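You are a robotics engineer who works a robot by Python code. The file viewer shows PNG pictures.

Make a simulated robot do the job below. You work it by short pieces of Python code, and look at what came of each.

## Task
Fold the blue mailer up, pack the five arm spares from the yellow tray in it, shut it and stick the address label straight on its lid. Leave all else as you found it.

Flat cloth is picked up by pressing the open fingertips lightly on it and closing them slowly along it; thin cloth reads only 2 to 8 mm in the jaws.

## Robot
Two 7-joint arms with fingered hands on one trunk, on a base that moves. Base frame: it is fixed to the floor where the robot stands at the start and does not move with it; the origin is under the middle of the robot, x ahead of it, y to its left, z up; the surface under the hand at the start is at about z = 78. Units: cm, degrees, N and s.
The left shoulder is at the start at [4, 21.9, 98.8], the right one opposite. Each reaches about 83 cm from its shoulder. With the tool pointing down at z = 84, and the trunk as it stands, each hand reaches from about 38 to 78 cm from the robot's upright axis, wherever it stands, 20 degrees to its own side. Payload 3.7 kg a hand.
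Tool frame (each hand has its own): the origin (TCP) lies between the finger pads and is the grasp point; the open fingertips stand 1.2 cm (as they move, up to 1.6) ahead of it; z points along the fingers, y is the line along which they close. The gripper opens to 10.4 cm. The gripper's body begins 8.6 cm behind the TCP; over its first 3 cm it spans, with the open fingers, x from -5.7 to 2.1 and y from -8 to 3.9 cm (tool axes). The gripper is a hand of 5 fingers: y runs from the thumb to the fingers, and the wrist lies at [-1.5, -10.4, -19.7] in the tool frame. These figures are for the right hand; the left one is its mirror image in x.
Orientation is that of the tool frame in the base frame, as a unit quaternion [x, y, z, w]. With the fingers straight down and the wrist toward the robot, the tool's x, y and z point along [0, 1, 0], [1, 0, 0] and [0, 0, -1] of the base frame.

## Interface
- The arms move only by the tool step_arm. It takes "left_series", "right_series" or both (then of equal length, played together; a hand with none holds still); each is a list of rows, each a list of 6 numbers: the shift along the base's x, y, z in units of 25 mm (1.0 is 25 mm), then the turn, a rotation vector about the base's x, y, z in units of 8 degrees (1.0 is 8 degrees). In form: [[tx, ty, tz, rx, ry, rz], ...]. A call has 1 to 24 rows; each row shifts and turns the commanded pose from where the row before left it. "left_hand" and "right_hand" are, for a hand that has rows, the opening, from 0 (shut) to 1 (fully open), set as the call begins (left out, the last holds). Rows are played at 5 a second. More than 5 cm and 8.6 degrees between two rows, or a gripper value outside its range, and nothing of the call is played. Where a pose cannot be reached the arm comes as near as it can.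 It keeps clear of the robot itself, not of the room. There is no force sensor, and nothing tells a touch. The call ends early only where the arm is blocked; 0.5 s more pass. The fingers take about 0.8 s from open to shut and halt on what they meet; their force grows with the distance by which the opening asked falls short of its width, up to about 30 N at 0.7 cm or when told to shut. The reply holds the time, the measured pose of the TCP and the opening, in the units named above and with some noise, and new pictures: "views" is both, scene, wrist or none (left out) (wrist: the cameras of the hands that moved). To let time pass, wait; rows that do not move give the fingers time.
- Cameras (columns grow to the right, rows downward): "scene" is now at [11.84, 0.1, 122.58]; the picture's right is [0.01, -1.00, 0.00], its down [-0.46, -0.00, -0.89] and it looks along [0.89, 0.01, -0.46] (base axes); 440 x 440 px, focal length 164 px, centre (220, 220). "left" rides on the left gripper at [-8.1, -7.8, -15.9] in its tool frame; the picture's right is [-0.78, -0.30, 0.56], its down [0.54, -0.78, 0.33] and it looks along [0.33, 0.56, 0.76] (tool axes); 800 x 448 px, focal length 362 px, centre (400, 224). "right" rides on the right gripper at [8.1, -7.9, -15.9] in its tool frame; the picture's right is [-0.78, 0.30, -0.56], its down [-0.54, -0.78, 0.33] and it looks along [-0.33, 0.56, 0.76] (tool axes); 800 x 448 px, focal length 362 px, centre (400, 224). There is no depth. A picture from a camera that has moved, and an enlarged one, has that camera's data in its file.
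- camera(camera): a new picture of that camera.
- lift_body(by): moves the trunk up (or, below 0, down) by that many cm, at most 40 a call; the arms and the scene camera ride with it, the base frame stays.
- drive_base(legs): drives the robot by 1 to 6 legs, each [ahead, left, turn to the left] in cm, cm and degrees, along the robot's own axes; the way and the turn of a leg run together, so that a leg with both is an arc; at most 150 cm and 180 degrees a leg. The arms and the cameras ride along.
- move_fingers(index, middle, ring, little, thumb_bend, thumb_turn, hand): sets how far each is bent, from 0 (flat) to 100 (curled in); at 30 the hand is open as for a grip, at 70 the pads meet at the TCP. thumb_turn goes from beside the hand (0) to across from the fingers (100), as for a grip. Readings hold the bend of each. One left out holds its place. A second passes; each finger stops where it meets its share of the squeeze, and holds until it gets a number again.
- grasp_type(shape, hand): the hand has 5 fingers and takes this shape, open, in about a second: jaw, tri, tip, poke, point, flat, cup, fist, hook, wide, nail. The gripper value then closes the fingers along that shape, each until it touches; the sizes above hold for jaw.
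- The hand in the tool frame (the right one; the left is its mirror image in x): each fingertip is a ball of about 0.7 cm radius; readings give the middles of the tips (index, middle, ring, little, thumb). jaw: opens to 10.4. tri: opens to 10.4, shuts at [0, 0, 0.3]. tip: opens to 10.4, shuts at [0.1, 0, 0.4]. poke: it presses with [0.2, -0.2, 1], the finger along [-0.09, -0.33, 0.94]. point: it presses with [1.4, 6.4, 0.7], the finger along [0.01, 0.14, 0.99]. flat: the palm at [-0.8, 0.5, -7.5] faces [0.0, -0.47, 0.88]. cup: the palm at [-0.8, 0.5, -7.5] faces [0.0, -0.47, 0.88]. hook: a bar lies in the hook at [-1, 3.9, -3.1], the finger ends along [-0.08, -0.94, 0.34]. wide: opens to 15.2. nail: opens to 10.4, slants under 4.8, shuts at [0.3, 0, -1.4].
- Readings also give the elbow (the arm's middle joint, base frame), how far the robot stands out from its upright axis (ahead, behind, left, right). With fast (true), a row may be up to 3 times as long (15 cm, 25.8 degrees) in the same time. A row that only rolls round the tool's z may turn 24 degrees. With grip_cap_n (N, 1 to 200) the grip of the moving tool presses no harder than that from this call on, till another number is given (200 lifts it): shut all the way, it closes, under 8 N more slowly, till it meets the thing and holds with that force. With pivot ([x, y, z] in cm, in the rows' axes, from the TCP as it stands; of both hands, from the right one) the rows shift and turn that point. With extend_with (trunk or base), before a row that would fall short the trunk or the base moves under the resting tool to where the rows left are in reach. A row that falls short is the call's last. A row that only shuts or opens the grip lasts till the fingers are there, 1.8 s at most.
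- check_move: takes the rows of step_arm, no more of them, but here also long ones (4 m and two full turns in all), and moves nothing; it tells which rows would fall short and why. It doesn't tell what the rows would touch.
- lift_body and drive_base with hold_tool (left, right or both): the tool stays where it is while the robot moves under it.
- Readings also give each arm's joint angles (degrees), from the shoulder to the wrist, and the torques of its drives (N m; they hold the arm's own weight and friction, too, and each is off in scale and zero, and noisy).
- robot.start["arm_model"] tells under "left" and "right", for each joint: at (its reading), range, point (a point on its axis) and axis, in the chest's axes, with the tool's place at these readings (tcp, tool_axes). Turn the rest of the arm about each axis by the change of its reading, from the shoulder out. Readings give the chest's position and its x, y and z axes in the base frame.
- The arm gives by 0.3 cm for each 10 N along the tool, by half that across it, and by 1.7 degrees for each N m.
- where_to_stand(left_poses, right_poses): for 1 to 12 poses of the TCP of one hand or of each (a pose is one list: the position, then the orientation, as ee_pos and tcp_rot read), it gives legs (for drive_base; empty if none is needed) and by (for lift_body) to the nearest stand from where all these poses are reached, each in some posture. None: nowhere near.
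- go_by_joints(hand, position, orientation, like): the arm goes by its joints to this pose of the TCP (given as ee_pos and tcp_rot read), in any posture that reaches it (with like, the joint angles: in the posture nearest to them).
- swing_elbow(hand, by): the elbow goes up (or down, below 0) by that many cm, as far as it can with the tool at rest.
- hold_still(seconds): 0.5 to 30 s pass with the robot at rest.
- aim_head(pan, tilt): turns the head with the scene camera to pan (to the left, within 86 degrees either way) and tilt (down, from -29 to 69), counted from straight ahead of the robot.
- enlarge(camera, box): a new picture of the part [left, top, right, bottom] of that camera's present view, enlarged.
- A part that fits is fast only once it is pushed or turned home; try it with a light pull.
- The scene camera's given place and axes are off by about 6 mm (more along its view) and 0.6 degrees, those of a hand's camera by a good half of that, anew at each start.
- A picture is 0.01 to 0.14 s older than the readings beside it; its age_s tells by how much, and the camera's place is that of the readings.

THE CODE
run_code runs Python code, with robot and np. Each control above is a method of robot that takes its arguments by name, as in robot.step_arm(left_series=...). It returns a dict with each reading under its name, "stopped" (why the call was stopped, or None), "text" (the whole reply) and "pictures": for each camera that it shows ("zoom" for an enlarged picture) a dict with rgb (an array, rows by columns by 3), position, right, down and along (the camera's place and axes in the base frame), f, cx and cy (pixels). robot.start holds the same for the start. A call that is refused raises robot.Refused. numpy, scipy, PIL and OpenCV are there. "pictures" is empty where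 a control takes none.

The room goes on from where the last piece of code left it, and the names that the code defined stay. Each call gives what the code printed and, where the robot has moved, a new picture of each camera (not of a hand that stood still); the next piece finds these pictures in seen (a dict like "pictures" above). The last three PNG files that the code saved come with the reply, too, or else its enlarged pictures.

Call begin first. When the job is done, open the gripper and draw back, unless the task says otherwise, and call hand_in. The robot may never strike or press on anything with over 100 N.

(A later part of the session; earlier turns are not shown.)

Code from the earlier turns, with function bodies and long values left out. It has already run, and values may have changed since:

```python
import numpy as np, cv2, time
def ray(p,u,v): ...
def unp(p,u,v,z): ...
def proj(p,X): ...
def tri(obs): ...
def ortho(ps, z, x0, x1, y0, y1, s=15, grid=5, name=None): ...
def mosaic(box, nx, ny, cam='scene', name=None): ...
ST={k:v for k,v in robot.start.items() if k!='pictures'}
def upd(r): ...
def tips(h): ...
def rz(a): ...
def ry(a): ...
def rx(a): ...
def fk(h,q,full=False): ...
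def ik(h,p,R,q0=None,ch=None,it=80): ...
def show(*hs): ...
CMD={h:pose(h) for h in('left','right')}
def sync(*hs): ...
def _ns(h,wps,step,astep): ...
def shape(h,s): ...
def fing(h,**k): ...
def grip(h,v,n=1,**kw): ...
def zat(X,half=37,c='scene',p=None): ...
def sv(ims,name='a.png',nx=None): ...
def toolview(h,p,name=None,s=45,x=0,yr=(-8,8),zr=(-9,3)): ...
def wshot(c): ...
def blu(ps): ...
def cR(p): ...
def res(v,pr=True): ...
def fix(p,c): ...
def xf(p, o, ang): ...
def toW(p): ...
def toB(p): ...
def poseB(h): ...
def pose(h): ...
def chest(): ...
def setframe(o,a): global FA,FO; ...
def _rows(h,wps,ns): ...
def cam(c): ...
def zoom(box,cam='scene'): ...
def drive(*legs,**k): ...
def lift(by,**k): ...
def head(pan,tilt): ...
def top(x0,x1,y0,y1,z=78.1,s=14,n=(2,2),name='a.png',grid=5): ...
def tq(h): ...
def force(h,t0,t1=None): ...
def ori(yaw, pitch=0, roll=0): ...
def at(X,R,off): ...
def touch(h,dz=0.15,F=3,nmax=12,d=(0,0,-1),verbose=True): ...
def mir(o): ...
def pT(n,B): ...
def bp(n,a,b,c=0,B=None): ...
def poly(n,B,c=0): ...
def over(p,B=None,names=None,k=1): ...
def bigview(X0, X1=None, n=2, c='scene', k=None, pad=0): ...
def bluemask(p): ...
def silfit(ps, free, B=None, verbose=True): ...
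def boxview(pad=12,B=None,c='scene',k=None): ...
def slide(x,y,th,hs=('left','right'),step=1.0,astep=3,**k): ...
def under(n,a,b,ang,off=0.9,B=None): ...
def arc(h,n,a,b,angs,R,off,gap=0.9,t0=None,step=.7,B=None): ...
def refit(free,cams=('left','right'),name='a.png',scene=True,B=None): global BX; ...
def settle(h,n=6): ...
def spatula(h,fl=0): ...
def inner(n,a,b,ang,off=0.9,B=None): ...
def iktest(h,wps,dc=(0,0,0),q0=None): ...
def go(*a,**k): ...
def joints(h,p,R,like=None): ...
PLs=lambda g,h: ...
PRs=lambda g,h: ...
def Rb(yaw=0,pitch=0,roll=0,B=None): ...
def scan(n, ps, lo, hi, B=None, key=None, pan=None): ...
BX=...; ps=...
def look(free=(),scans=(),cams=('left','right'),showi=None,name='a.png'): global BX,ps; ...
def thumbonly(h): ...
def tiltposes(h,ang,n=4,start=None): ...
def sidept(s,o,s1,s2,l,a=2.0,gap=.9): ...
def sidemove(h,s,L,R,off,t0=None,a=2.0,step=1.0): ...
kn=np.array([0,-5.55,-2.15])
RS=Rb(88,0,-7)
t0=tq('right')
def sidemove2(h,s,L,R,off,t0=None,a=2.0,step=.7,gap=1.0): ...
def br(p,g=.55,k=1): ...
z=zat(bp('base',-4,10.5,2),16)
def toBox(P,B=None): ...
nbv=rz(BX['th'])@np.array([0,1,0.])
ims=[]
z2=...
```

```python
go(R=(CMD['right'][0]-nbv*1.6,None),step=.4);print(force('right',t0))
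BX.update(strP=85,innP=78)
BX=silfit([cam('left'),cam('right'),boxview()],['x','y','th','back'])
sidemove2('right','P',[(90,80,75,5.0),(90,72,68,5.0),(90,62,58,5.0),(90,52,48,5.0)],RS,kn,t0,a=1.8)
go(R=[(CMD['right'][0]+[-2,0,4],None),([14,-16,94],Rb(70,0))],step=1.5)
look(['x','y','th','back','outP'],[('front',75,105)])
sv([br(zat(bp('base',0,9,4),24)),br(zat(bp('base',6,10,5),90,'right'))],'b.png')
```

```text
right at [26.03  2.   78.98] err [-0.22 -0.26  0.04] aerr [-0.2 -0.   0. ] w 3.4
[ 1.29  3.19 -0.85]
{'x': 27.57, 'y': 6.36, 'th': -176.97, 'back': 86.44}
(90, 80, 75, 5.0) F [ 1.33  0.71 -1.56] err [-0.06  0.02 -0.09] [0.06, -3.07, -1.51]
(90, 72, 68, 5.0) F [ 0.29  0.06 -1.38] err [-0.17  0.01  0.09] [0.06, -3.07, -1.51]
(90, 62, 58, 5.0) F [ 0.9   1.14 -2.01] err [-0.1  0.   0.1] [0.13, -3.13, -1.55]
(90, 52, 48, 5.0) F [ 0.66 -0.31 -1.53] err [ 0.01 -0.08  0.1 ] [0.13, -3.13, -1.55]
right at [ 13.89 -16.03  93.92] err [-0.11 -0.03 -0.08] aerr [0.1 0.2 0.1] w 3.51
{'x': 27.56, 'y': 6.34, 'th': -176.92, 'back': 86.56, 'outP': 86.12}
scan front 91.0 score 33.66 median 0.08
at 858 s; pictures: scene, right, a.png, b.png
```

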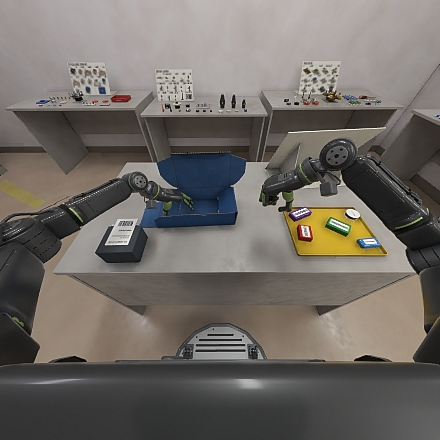

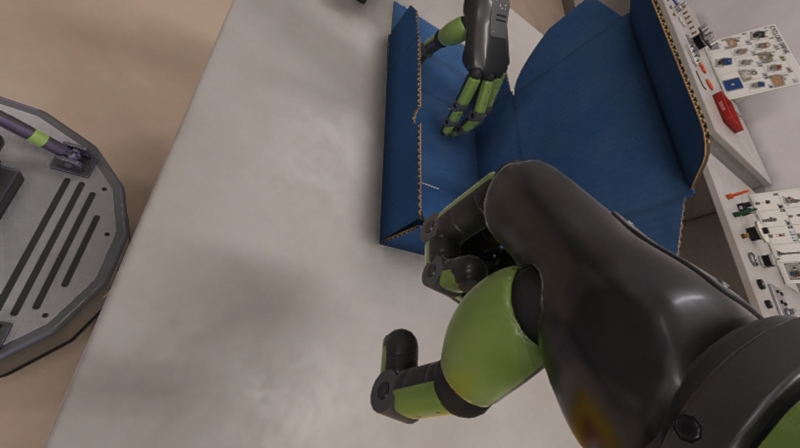

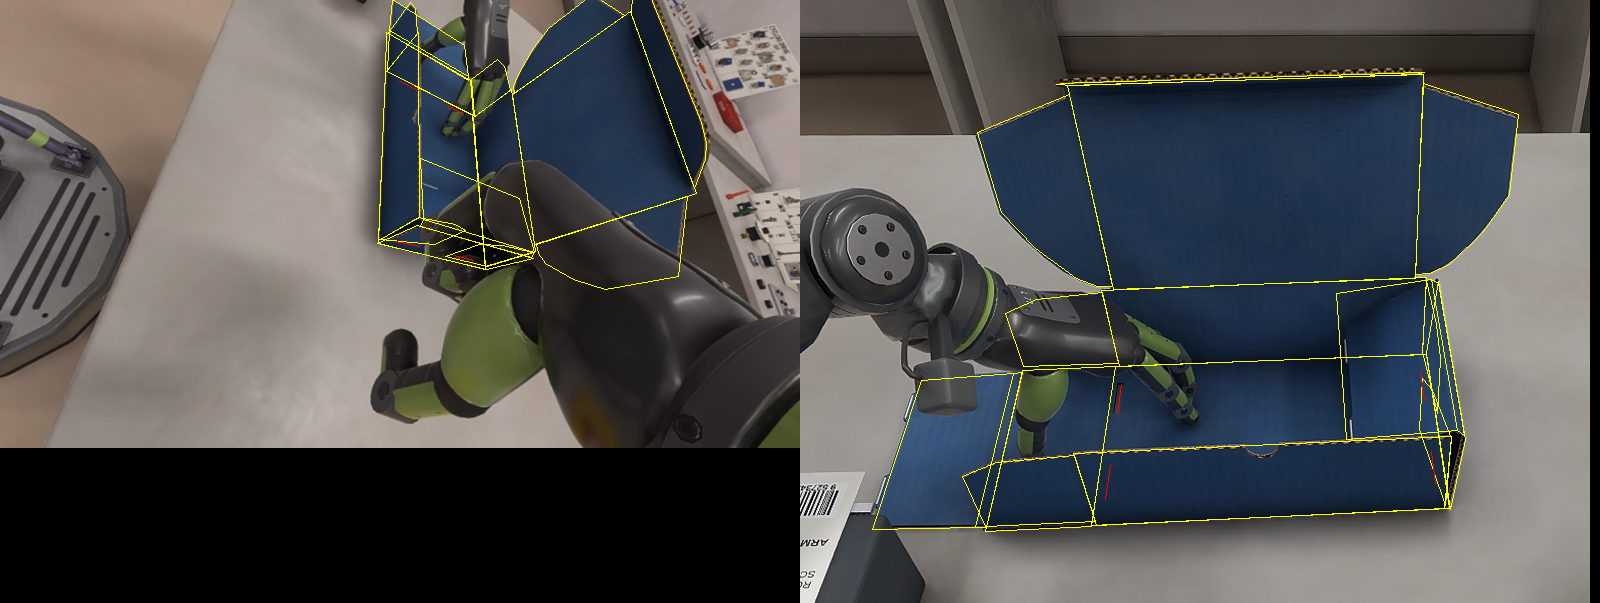

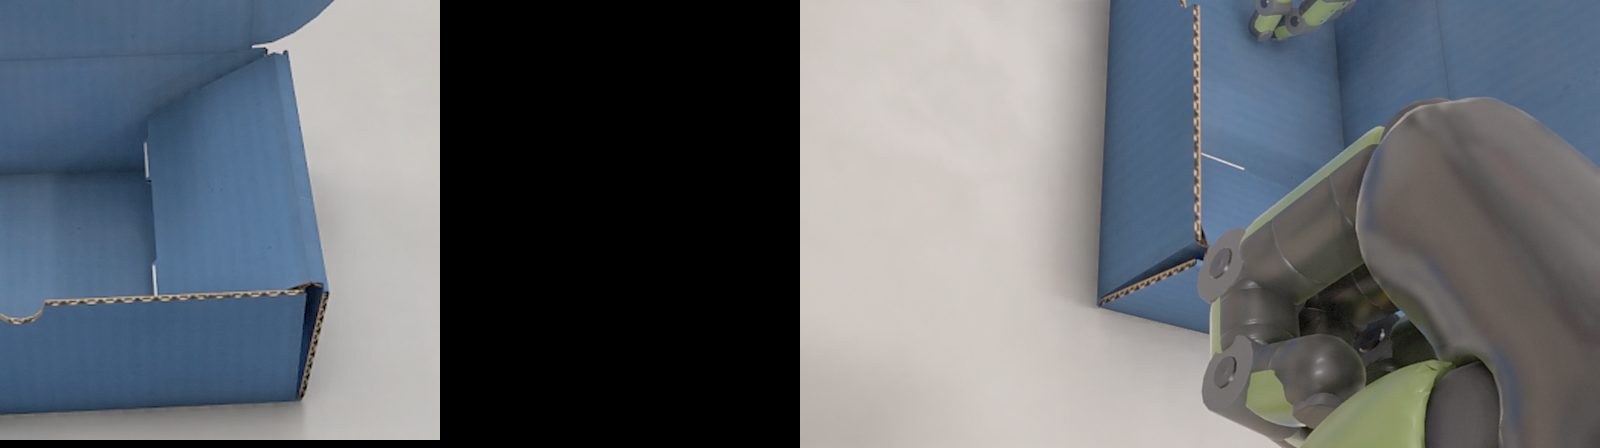

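```python
BX.update(strP=68,innP=62);BX['innP']=scan('innP',ps,40,85)
shape('right','jaw');grip('right',.62,n=4);settle('right');print(ST['right_fingertips'])
fo=np.array([0,ST['right_fingertips'][1][1],0.42]);RJ=Rb(90,0,0)
P=sidept('P',86,66,62,5.3,1.5,.95)
W=[at(P+[0,0,9],RJ,fo),at(P+[0,0,1],RJ,fo)];go(R=W,check=True);go(R=W,step=1.5)
print(toBox(tips('right')[1]),toBox(tips('right')[4]));t0=tq('right')
sidemove2('right','P',[(87,68,64,5.4),(88,72,68,5.6),(90,77,72,5.9),(90,80,76,6.1),(90,83,79,6.2)],RJ,fo,t0,a=1.5,gap=.95)
print(toBox(tips('right')[1]),toBox(tips('right')[4]))
sv([br(zat(bp('base',0,9,4),24)),br(cam('right'))],'b.png')
```

```text
scan innP 49.5 score 2.57 median 1.31
right jaw [33.0, 33.0, 34.0, 42.0, 31.0, 97.0] [[0.75, 5.52, 0.39], [-1.12, 5.41, 0.51], [-2.77, 5.41, 0.23], [-4.41, 4.74, -1.54], [0.08, -5.81, 0.17]]
right w 6.46 [45.0, 45.0, 45.0, 45.0, 45.0, 99.0] [[0.66, 3.94, 0.37], [-1.11, 3.89, 0.47], [-2.64, 4.0, -0.01], [-4.38, 4.19, -1.35], [0.06, -3.99, 0.25]]
[[0.66, 3.94, 0.37], [-1.11, 3.89, 0.47], [-2.64, 4.0, -0.01], [-4.38, 4.19, -1.35], [0.06, -3.99, 0.25]]
every row is in reach
right fingertips at the last pose, as now bent (base frame): [[64.1, -15.5, 84.5], [65.8, -15.6, 84.5], [67.4, -15.5, 84.9], [69.0, -15.4, 86.2], [64.4, -23.4, 84.6]]
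right at [26.46 -4.9  84.86] err [-0.21  0.08 -0.09] aerr [ 0.   0.  -0.2] w 6.46
[0.58 7.28 6.24] [ 1.78 15.16  6.46]
(87, 68, 64, 5.4) F [-0.29 -0.49  2.04] err [-0.12 -0.03  0.06] [0.06, -3.99, 0.25]
(88, 72, 68, 5.6) F [0.08 0.55 0.45] err [-0.19  0.02 -0.05] [0.06, -3.99, 0.25]
(90, 77, 72, 5.9) F [-0.2   0.69 -0.28] err [-0.11 -0.04  0.  ] [0.06, -3.99, 0.25]
(90, 80, 76, 6.1) F [-0.43  0.67  0.56] err [-0.14 -0.07 -0.02] [0.06, -3.99, 0.25]
(90, 83, 79, 6.2) F [-0.04  1.48  0.48] err [-0.02  0.11 -0.03] [0.06, -3.99, 0.25]
[0.36 8.69 1.69] [ 1.58 16.66  1.86]
at 877 s; pictures: scene, right, b.png
```

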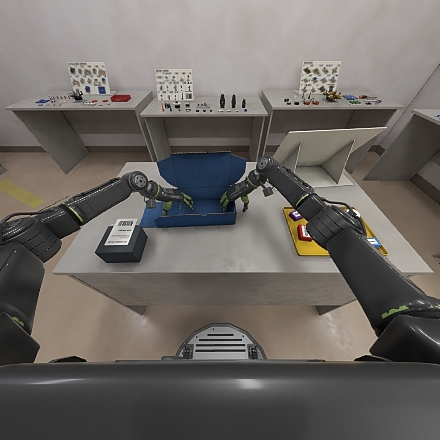

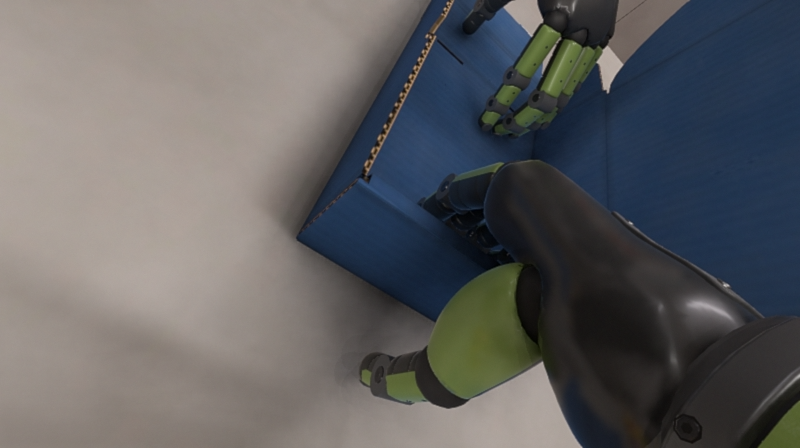

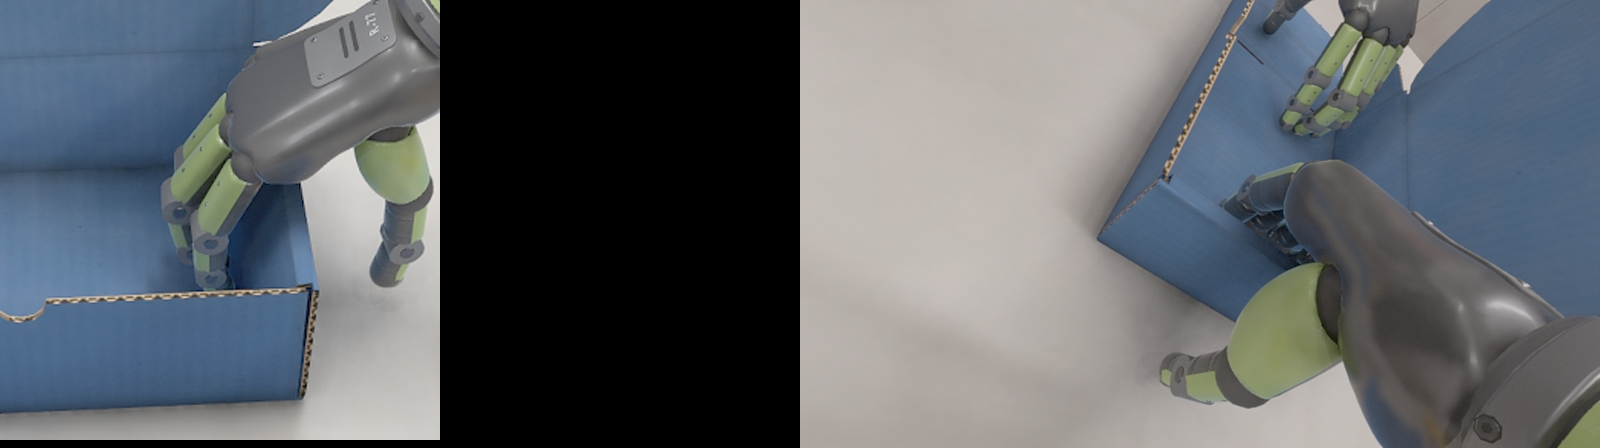

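```python
nbv=rz(BX['th'])@np.array([0,1,0.])
for w in(5.4,4.4,3.4):
    go(R=(CMD['right'][0]-nbv*.5+[0,0,-.1],None),rh=w/10.4,quiet=True);print(ST['right_grip_width'],toBox(tips('right')[1]),toBox(tips('right')[4]))
go(L=[(CMD['left'][0]+[0,0,3],None),(CMD['left'][0]+[0,0,13],None)],step=2)
go(L=([31,17,92],Rb(-50,-5)))
Xs=bp('base',0,10.5,0)
a0=br(zat(Xs,50,'left'))
go(R=(CMD['right'][0]+nbv*.5,None),rh=0,grip_cap_n=200);grip('right',0,n=5)
print(toBox(tips('right')[1]),toBox(tips('right')[4]))
sv([a0,br(zat(Xs,50,'left'))]);sv([br(zat(bp('base',0,9,4),24))],'b.png')
```

```text
5.46 [0.6  8.6  1.79] [ 1.73 15.56  1.93]
3.55 [0.55 9.06 1.56] [ 1.81 12.95  1.94]
3.66 [0.58 8.41 1.53] [ 1.83 12.99  1.84]
left at [25.93 18.44 90.76] err [ 0.01 -0.01 -0.34] aerr [-0.2 -0.  -0.2] w 10.16
left at [31.09 17.02 91.85] err [ 0.09  0.02 -0.15] aerr [-0.4  0.2 -0.1] w 10.16
right at [26.65 -5.43 79.97] err [-0.05  0.07 -0.03] aerr [ 0.1  0.1 -0.1] w 1.35
right w 1.03 [67.0, 69.0, 70.0, 69.0, 67.0, 100.0] [[0.85, 1.21, 0.33], [-1.13, 0.98, 0.25], [-2.72, 0.88, -0.09], [-4.35, 1.21, -1.18], [0.24, -0.74, 0.05]]
[ 0.43 10.74  1.56] [ 1.8  12.46  1.76]
at 888 s; pictures: scene, right, left, a.png, b.png
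```

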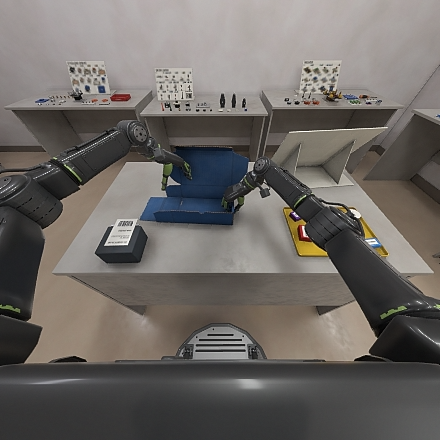

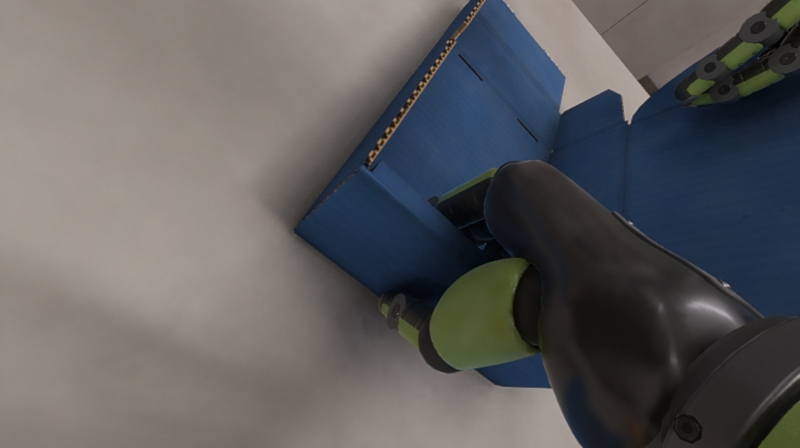

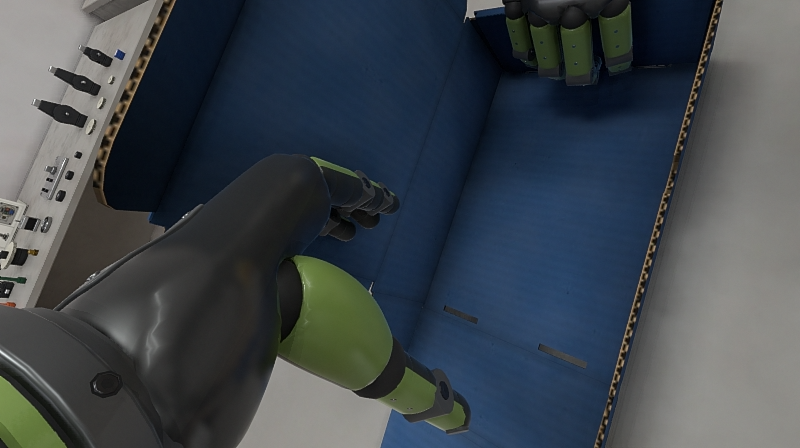

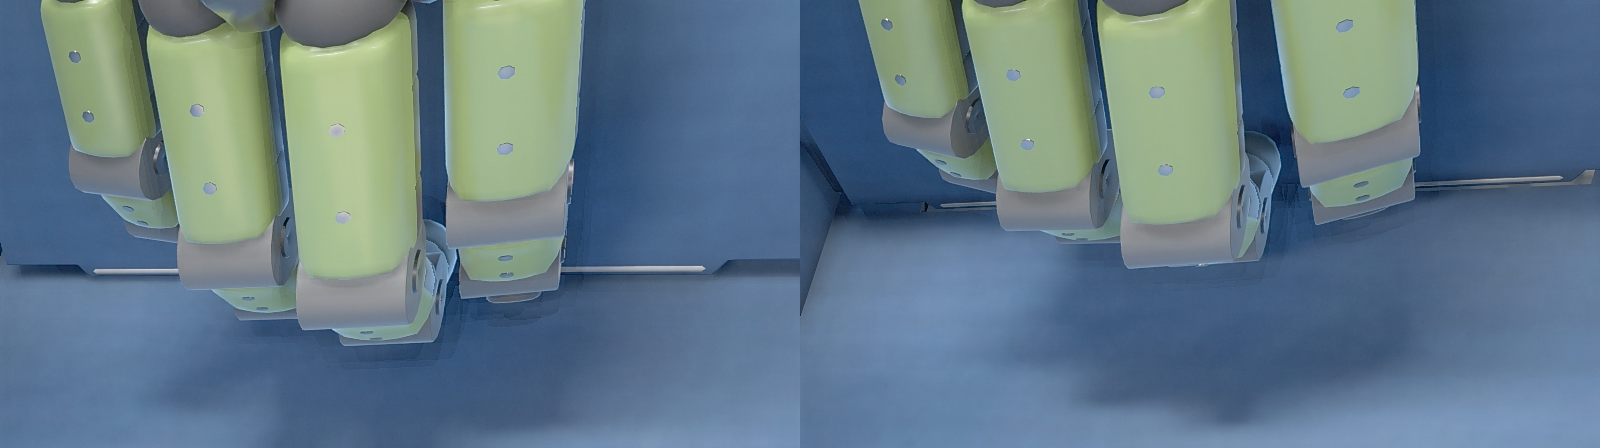

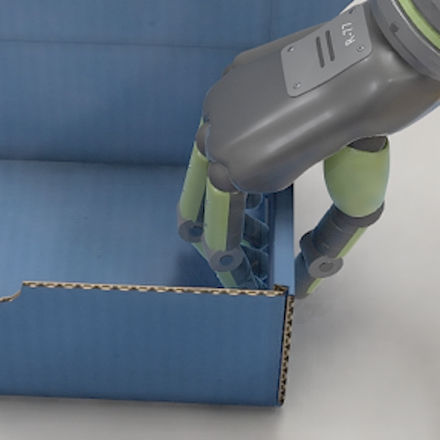

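```python
grip('right',.45,n=5)
go(R=[(CMD['right'][0]+[0,0,9],None),([16,-20,96],Rb(70,0))],step=2)
BX.update(outP=90,strP=90,innP=90,feP=90,beP=90,th=-183,y=8)
look(['x','y','th','back'],[('front',75,105)])
Xs=bp('base',0,11.3,0.5)
sv([br(zat(Xs,55,'left')),br(zat(bp('base',0,9,4),24))],'b.png')
```

```text
right w 4.66 [52.0, 52.0, 52.0, 52.0, 53.0, 100.0] [[0.6, 3.11, 0.33], [-1.14, 2.99, 0.42], [-2.84, 3.06, -0.06], [-4.27, 3.35, -1.25], [0.03, -3.12, 0.3]]
right at [ 15.86 -19.96  95.93] err [-0.14  0.04 -0.07] aerr [0.  0.2 0.1] w 4.66
{'x': 28.78, 'y': 6.76, 'th': -184.44, 'back': 82.39}
scan front 91.0 score 28.77 median 0.08
at 894 s; pictures: scene, right, a.png, b.png
```

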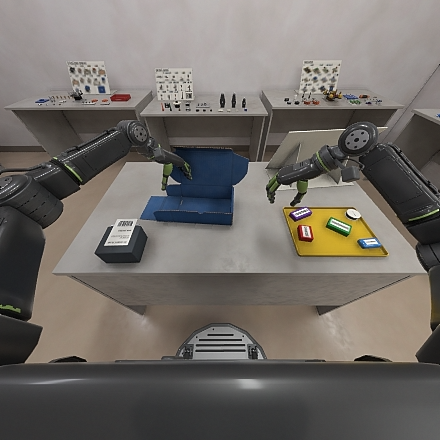

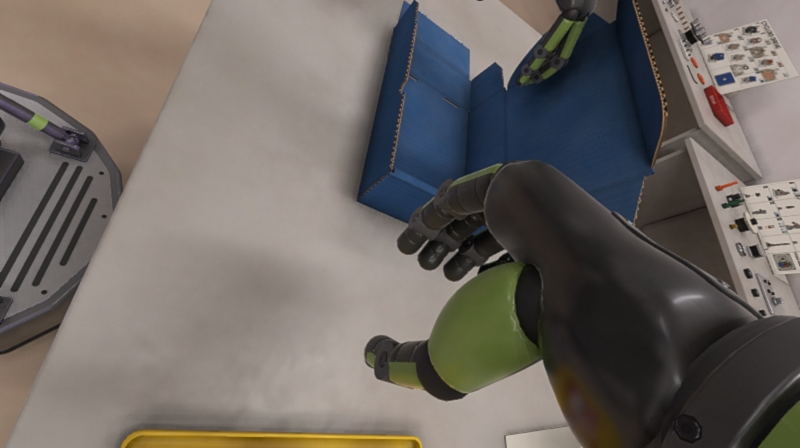

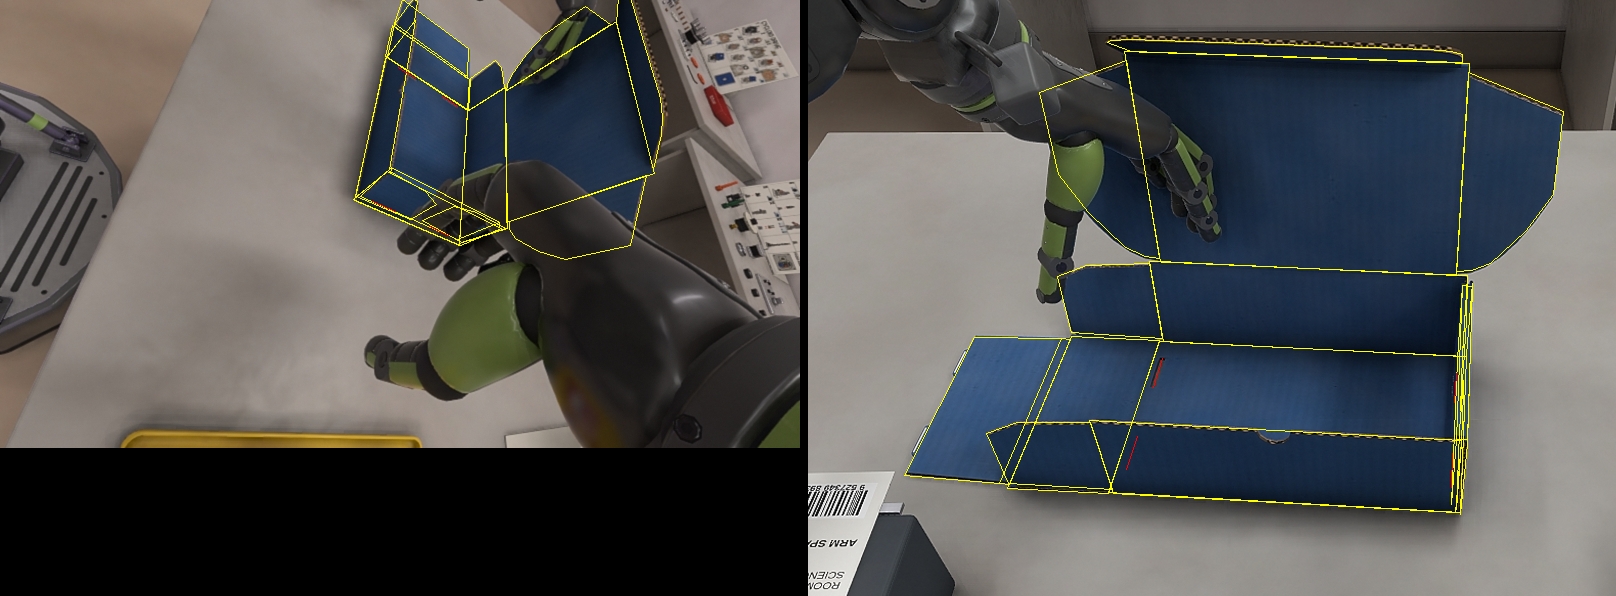

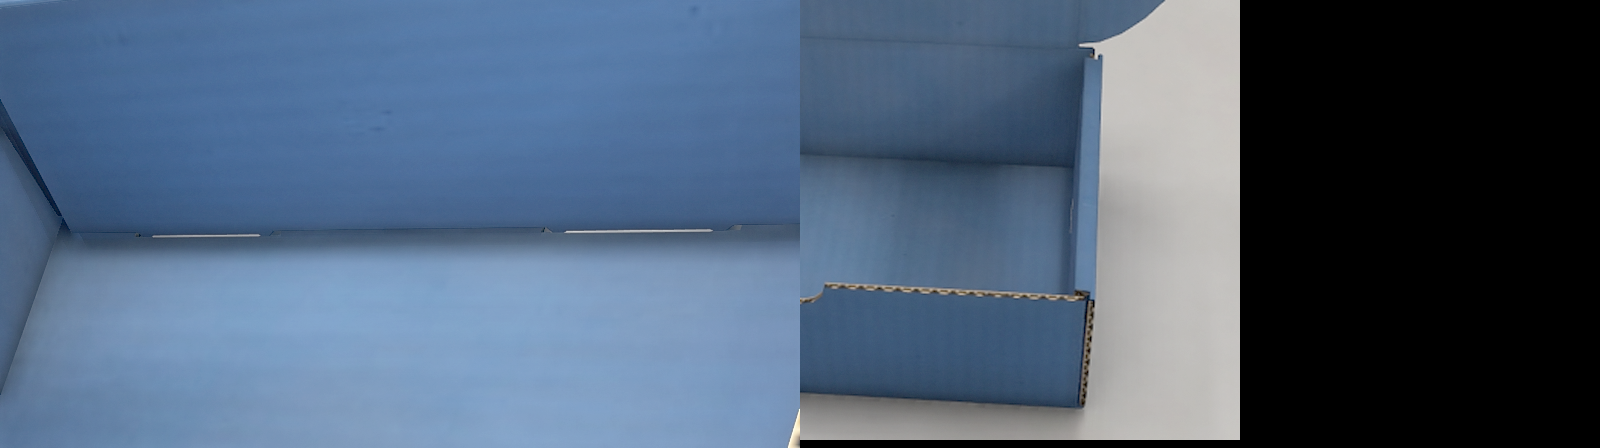

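```python
go(L=[(CMD['left'][0]+[-8,4,0],None),([16,28,96],Rb(-60,0))])
look(['x','y','th','back'],[('front',75,105)])
P=bp('front',13.0,3.0)
go(R=(P+[0,0,8],Rb()),rh=.45);go(R=(P,Rb()),step=1.5)
grip('right',0,n=4,grip_cap_n=8)
slide(26.5,-3,-179,hs=['right'])
grip('right',.45,n=4,grip_cap_n=200)
go(R=(CMD['right'][0]+[0,0,8],None));grip('right',1,n=3)
shape('left','point');settle('left');li=np.array(ST['left_fingertips'][0]);print(li)
look(['x','y','th','back'],[('front',75,105)],showi=[0,2])
```

```text
left at [15.92 28.17 95.94] err [-0.08  0.17 -0.06] aerr [-0.3  0.  -0.3] w 10.16
{'x': 28.74, 'y': 6.75, 'th': -184.45, 'back': 82.43}
scan front 91.5 score 38.69 median 0.06
right at [20.57  4.28 91.07] err [-0.14 -0.08 -0.13] aerr [ 0.1 -0.1  0.2] w 4.66
right at [20.63  4.43 83.23] err [-0.08  0.07  0.03] aerr [ 0.1 -0.1  0.2] w 4.66
right w 0.01 [70.0, 71.0, 71.0, 71.0, 70.0, 100.0] [[0.53, 0.42, 0.4], [-1.05, 0.51, 0.39], [-2.84, 0.37, 0.15], [-4.3, 0.27, -1.21], [-0.07, -0.9, 0.4]]
right at [18.65 -5.9  83.19] err [-0.09  0.23 -0.01] aerr [0. 0. 0.] w 0.01
right w 4.47 [52.0, 52.0, 52.0, 52.0, 53.0, 100.0] [[0.56, 3.03, 0.35], [-1.14, 2.93, 0.38], [-2.62, 3.13, 0.07], [-4.15, 3.3, -1.28], [0.03, -3.16, 0.29]]
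right at [18.66 -5.92 91.24] err [-0.08  0.22  0.04] aerr [0. 0. 0.] w 4.47
right w 9.89 [30.0, 30.0, 30.0, 33.0, 33.0, 97.0] [[0.63, 5.94, 0.32], [-1.11, 5.92, 0.4], [-2.73, 5.89, -0.01], [-4.26, 5.5, -1.78], [0.07, -5.95, 0.14]]
left point [28.0, 99.0, 96.0, 96.0, 97.0, 58.0] [[-1.44, 6.04, 0.24], [1.07, -0.68, -5.56], [2.43, -1.16, -5.7], [3.79, -1.1, -6.29], [-1.8, 3.3, -2.63]]
[-1.43  5.9   0.3 ]
{'x': 25.96, 'y': -3.39, 'th': -182.45, 'back': 83.14}
scan front 92.5 score 36.15 median 0.06
at 918 s; pictures: scene, right, left, a.png
```

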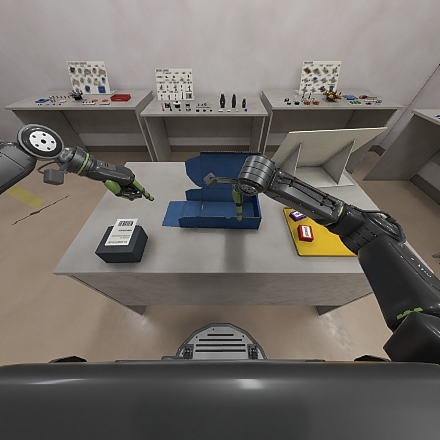

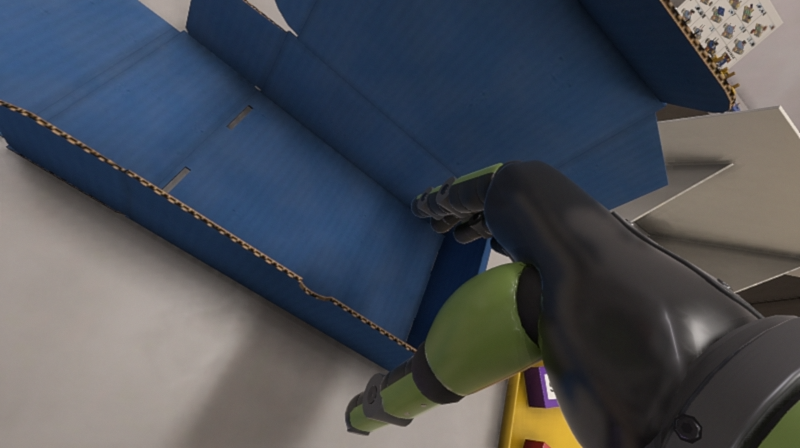

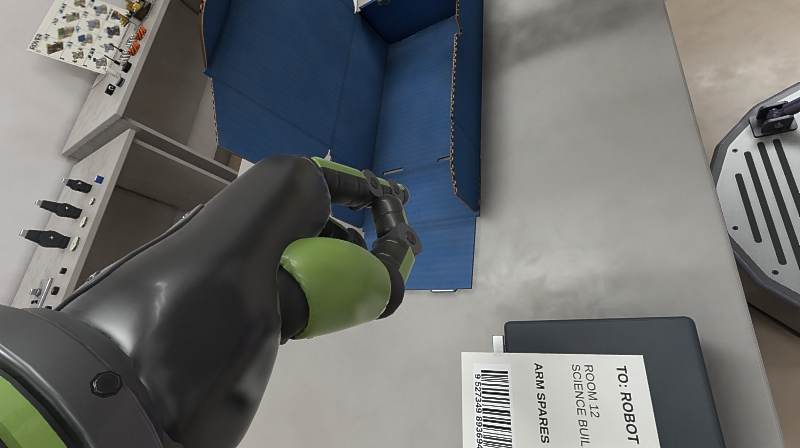

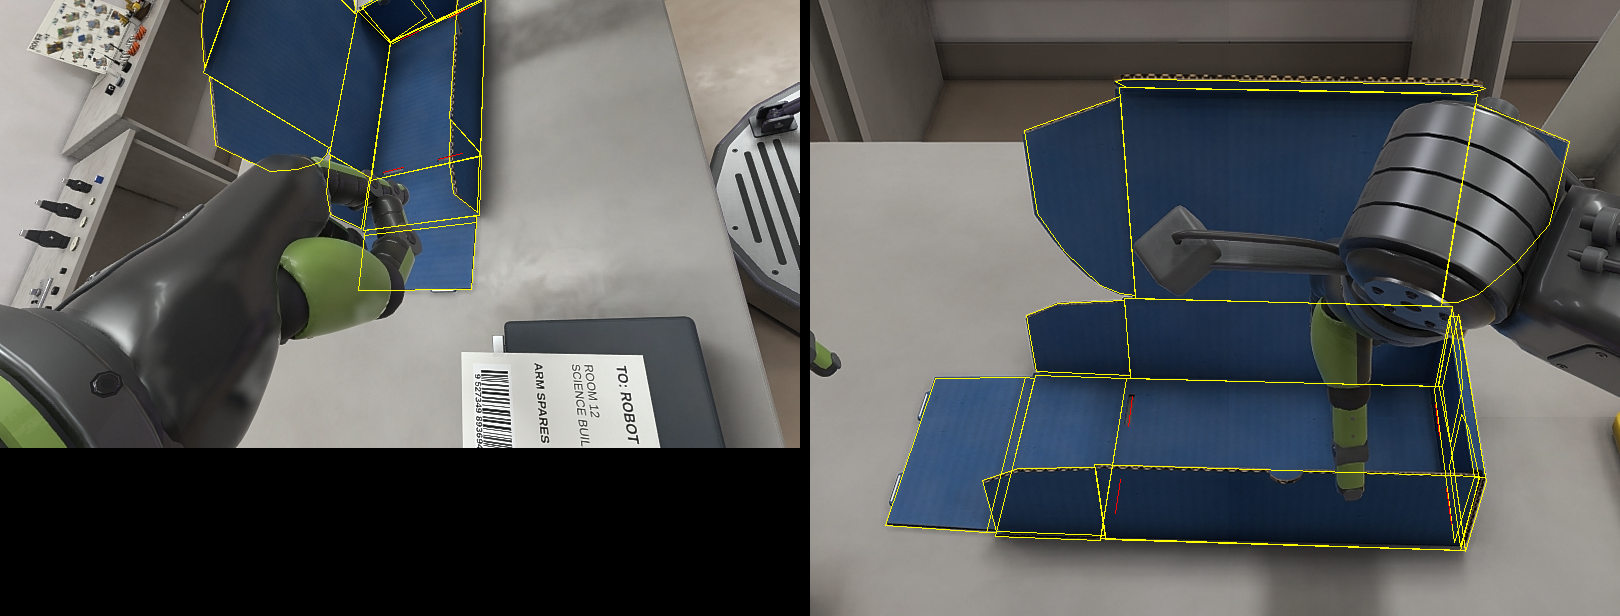

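```python
settle('left');li=np.array(ST['left_fingertips'][0])
PR_=bp('base',1.2,3);RH=Rb(60,-1)
go(R=[([PR_[0]-1,PR_[1],91],RH),([PR_[0],PR_[1],88],RH),([PR_[0],PR_[1],81],RH)],step=2);tR=tq('right')
go(R=([PR_[0],PR_[1],78.1],None),step=.6);print('FR',force('right',tR))
BX=silfit([cam('left'),boxview()],['x','y','th','back'])
RP=Rb(-55,3)
P=under('feM',12.0,-18,0,2.0)
go(L=[at(P+[0,0,8],RP,li),at(P,RP,li)]);t0=tq('left')
arc('left','feM',12.0,-18,[0,20,40,60,80,100,112],RP,li,t0=t0,step=1)
arc('left','feM',12.0,-18,[90,70,50],RP,li,step=1)
BX['feM']=85
look(['x','y','th','back'],[('front',75,105),('feM',50,120)],showi=[0,2])
```

```text
right at [24.47 -6.28 80.82] err [-0.16  0.06 -0.18] aerr [-0.1  0.2  0.1] w 9.89
right at [24.76 -6.26 79.2 ] err [0.13 0.08 1.1 ] aerr [ 1.6 -1.7  0. ] w 9.72
FR [-0.77 -1.89 20.57]
{'x': 26.04, 'y': -3.36, 'th': -182.11, 'back': 83.13}
left at [14.69 20.88 82.34] err [-0.13  0.18  0.04] aerr [-0.3 -0.3 -0.2] w 0.01
0 F [ 0.94 -1.68 -1.98] err [-0.02  0.18 -0.01]
20 F [-0.86  0.31 -1.37] err [-0.17  0.14 -0.09]
40 F [-0.82 -0.74 -2.82] err [ 0.02  0.05 -0.05]
60 F [ 0.6  -0.96 -4.76] err [-0.08 -0.01 -0.05]
80 F [ 0.06 -0.36 -4.4 ] err [-0.21  0.18 -0.06]
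100 F [ 0.6  -0.29 -5.04] err [-0.13  0.14 -0.12]
112 F [ 0.62 -0.09 -4.73] err [ 0.15 -0.07 -0.06]
90 F  err [-0.09  0.1  -0.14]
70 F  err [-0.06  0.08  0.02]
50 F  err [0.05 0.16 0.05]
{'x': 26.11, 'y': -3.25, 'th': -182.46, 'back': 83.19}
scan front 91.5 score 36.17 median 0.07
scan feM 77.5 score 15.4 median 0.74
at 946 s; pictures: scene, right, left, a.png
```

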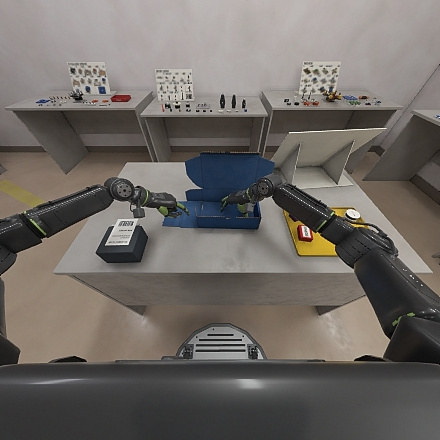

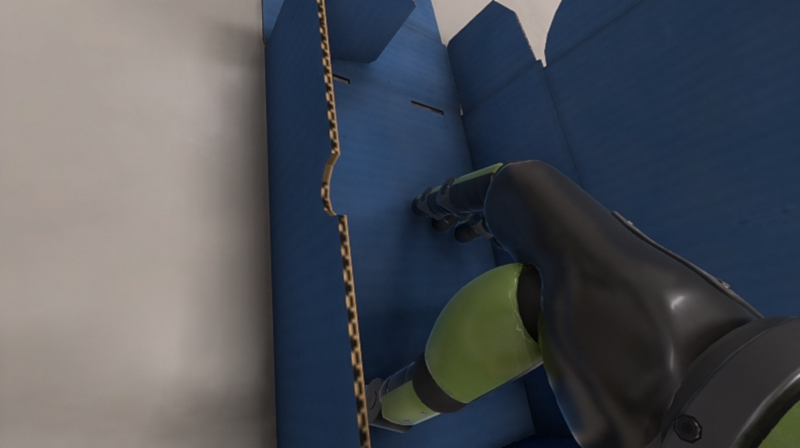

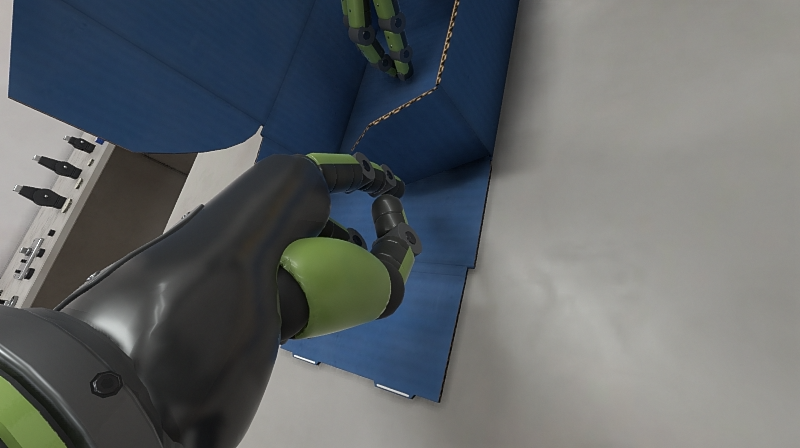

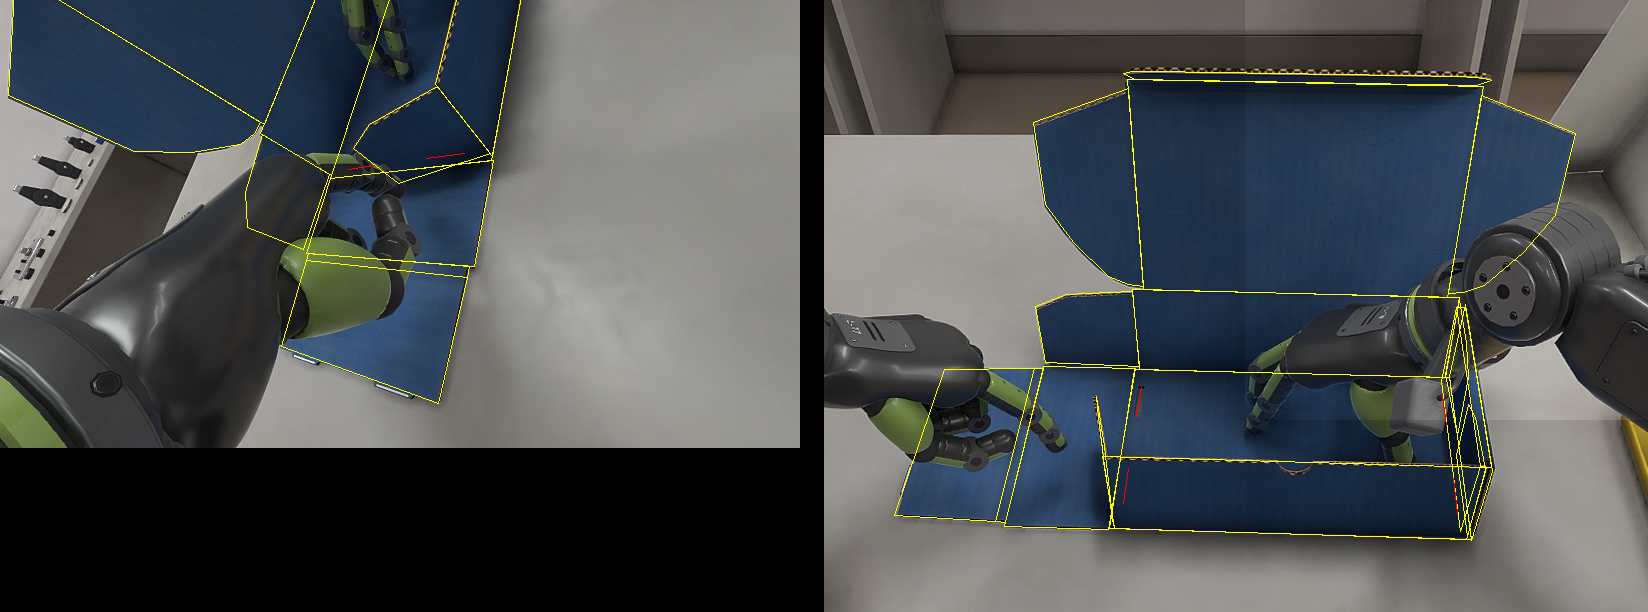

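```python
arc('left','feM',12.0,-18,[80,105,120,130],RP,li,step=1)
arc('left','feM',12.0,-18,[105,85,65],RP,li,step=1)
ps=[cam('left'),cam('right'),boxview()];BX['feM']=scan('feM',ps,50,120)
RP=Rb(-52,3)
P0=bp('beM',-12.2,-22.5,2);P1=bp('beM',-12.2,-22.5,-1.5);P2=bp('beM',-12.2,-18.6,-1.4)
W=[at(P0,RP,li),at(P1,RP,li),at(P2,RP,li)]
go(L=W,check=True)
if go(L=W,step=1.5):
    t0=tq('left')
    for ang,b in((5,18.6),(20,18.4),(40,18.2),(60,18),(80,18),(100,18),(115,18),(126,18)):
        arc('left','beM',-12.2,-b,[ang],RP,li,t0=t0,step=1)
    arc('left','beM',-12.2,-18,[100,70],RP,li,step=1)
    go(L=(CMD['left'][0]+[-1,5,0],None));BX['beM']=88
    look(['x','y','th','back'],[('front',75,105),('feM',50,120),('beM',50,120)],showi=[0,2])
```

```text
80 F  err [-0.13 -0.05  0.07]
105 F  err [-0.07 -0.06  0.11]
120 F  err [-0.06  0.07  0.03]
130 F  err [ 0.01  0.14 -0.01]
105 F  err [ 0.03  0.04 -0.08]
85 F  err [0.06 0.11 0.13]
65 F  err [-0.04 -0.01  0.05]
scan feM 92.5 score 9.36 median 0.74
every row is in reach
left fingertips at the last pose, as now bent (base frame): [[76.5, -0.8, 82.6], [75.0, 6.6, 87.9], [76.0, 7.6, 88.5], [77.1, 8.2, 88.9], [74.6, 1.8, 85.1]]
left at [34.29 20.63 82.19] err [-0.03  0.12 -0.08] aerr [-0.   0.2 -0.3] w 9.58
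5 F [ 2.11 -0.7  -0.75] err [-0.07 -0.03 -0.07]
20 F [1.23 0.26 0.25] err [ 0.03  0.01 -0.15]
40 F [1.15 0.04 0.71] err [-0.    0.01 -0.08]
60 F [ 0.52 -0.24  0.37] err [ 0.06  0.1  -0.14]
80 F [-0.18  0.02  0.49] err [ 0.01 -0.05 -0.13]
100 F [-1.58  1.56  1.05] err [ 0.    0.01 -0.07]
115 F [-2.01  1.37  2.39] err [-0.05 -0.03  0.02]
126 F [-1.25  1.46  0.69] err [-0.12 -0.01 -0.08]
100 F  err [-0.15 -0.17  0.03]
70 F  err [-0.22 -0.18 -0.11]
left at [26.25 22.02 83.05] err [-0.28 -0.11 -0.02] aerr [-0.1  0.1 -0.3] w 9.6
{'x': 26.16, 'y': -3.31, 'th': -182.23, 'back': 83.48}
scan front 91.0 score 33.21 median 0.08
scan feM 90.5 score 8.27 median 0.92
scan beM 84.5 score 8.24 median 0.18
at 985 s; pictures: scene, left, a.png
```

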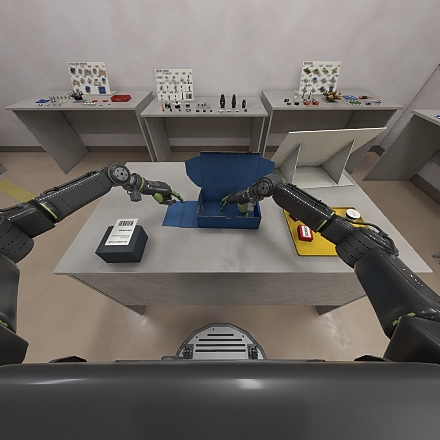

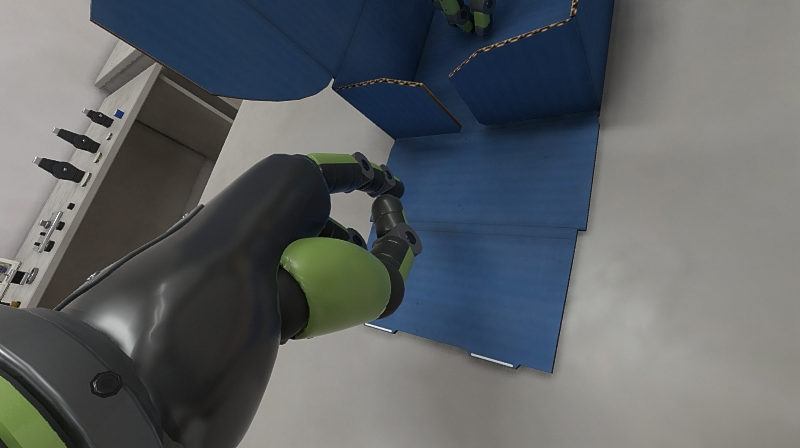

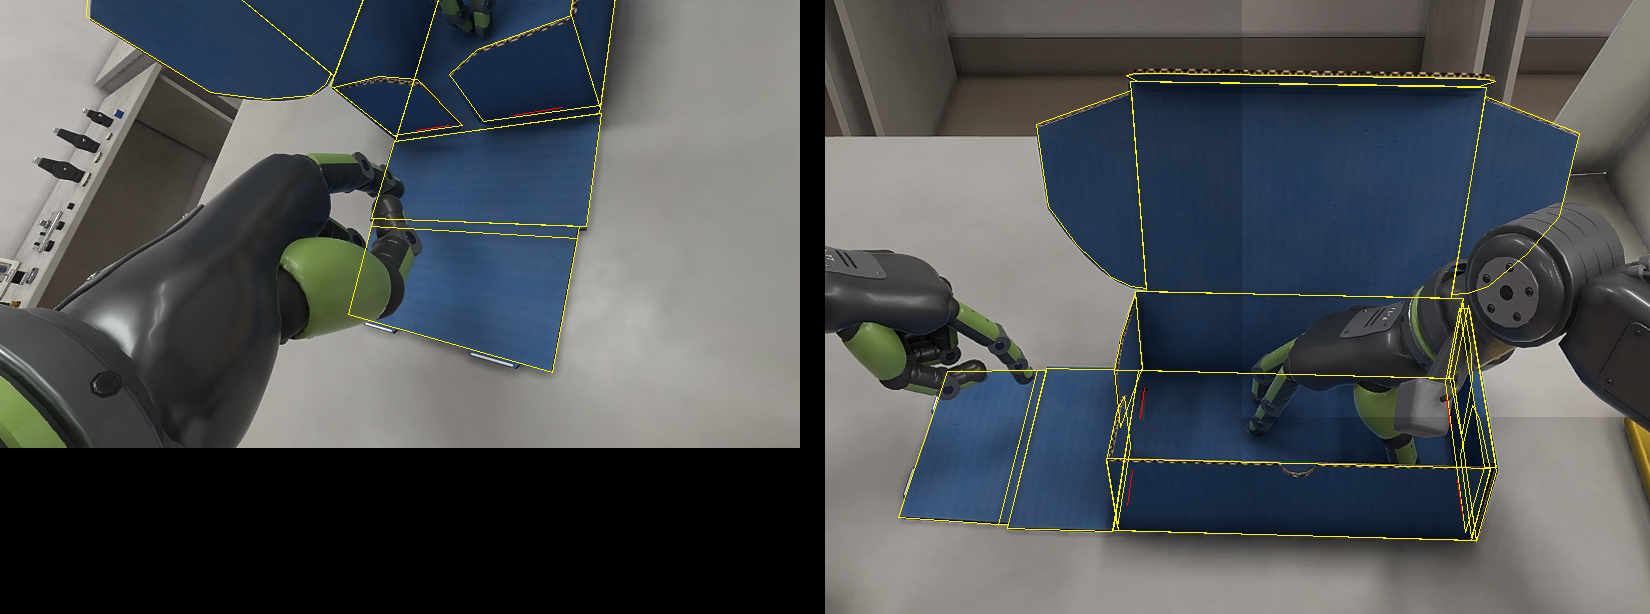

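```python
arc('left','beM',-12.2,-18,[75,100,120,135],RP,li,step=1)
arc('left','beM',-12.2,-18,[105,70],RP,li,step=1)
go(L=(CMD['left'][0]+[-3,7,6],Rb(-70,14)))
th=thumbonly('left')
ps=[cam('left'),cam('right'),boxview()];BX['feM']=scan('feM',ps,50,120);BX['beM']=scan('beM',ps,50,120)
go(R=[(CMD['right'][0]+[0,0,3],None),(CMD['right'][0]+[-2,0,13],None)],step=2)
P=bp('front',13.0,2.5)
go(R=(P+[0,0,8],Rb()),rh=.45);go(R=(P,Rb()),step=1.5)
grip('right',0,n=4,grip_cap_n=10)
BX=silfit([cam('left'),boxview()],['x','y','th','back'])
RS=Rb(-82,14)
P=bp('base',1.3,-29.8,0.85)
W=[at(P+[0,0,5],RS,th),at(P,RS,th)];go(L=W,check=True);go(L=W,step=1.5);print(tips('left')[4])
R0=CMD['right'];W=tiltposes('right',15)
go(R=W,step=.7,astep=2.5)
Bt=dict(BX,py=-15,z=BX['z']+8.1*np.sin(np.radians(15)))
Bt=silfit([cam('left'),boxview()],['x','y','th','z','py','px'],Bt);print([bp('innM',a,-27.45,0,Bt) for a in(1.3,7)])
sv([over(cam('left'),Bt),over(boxview(B=Bt),Bt)])
```

```text
75 F  err [-0.1   0.1  -0.14]
100 F  err [-0.25  0.01 -0.  ]
120 F  err [-0.14 -0.02  0.01]
135 F  err [-0.08 -0.1  -0.04]
105 F  err [-0.1   0.09 -0.11]
70 F  err [-0.18 -0.05 -0.15]
left at [24.35 23.94 88.93] err [-0.15 -0.15 -0.11] aerr [-0.3 -0.3 -0.3] w 9.61
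left thumb only [100.0, 93.0, 95.0, 96.0, 40.0, 100.0] [[-0.64, -0.56, -5.89], [0.88, -0.3, -4.66], [2.49, -0.68, -5.56], [3.61, -0.82, -6.17], [-0.06, -3.07, -1.56]]
scan feM 91.5 score 8.23 median 0.75
scan beM 95.5 score 7.7 median 0.15
right at [22.56 -6.25 91.08] err [-0.07  0.08 -0.02] aerr [-0.2  0.1  0. ] w 10.37
right at [18.23 -5.47 91.17] err [ 0.02  0.03 -0.03] aerr [-0.2  0.2 -0.1] w 4.6
right at [18.24 -5.63 83.17] err [ 0.03 -0.13 -0.03] aerr [-0.2  0.1 -0.1] w 4.6
right w 0.0 [70.0, 71.0, 71.0, 72.0, 68.0, 100.0] [[0.59, 0.38, 0.4], [-1.11, 0.38, 0.35], [-2.72, 0.24, -0.01], [-4.31, 0.22, -1.23], [0.02, -0.94, 0.33]]
{'x': 25.79, 'y': -3.78, 'th': -185.56, 'back': 83.48}
every row is in reach
left fingertips at the last pose, as now bent (base frame): [[67.5, 9.9, 83.8], [69.0, 9.4, 82.8], [70.6, 9.9, 83.4], [71.8, 10.1, 84.1], [68.1, 11.4, 79.0]]
left at [27.57 22.69 79.17] err [0.04 0.04 0.83] aerr [-0.2  0.4 -0.1] w 3.58
OFF left 0.8 0.5 ['left hand out of reach, approached as far as the arm can: row 9 (row 9: the arm is stretched; short by 1.0 cm and 0.0 degrees)']
[27.37 26.05 79.93]
right at [20.16 -5.7  87.06] err [ 0.07 -0.01  0.03] aerr [ 0.2 -0.2  0.4] w 0.0
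{'x': 26.2, 'y': -3.98, 'th': -187.08, 'z': 80.1, 'py': -13.88, 'px': 0.17}
[array([28.31, 23.42, 80.33]), array([22.82, 24.1 , 81.7 ])]
at 1024 s; pictures: scene, right, left, a.png
```

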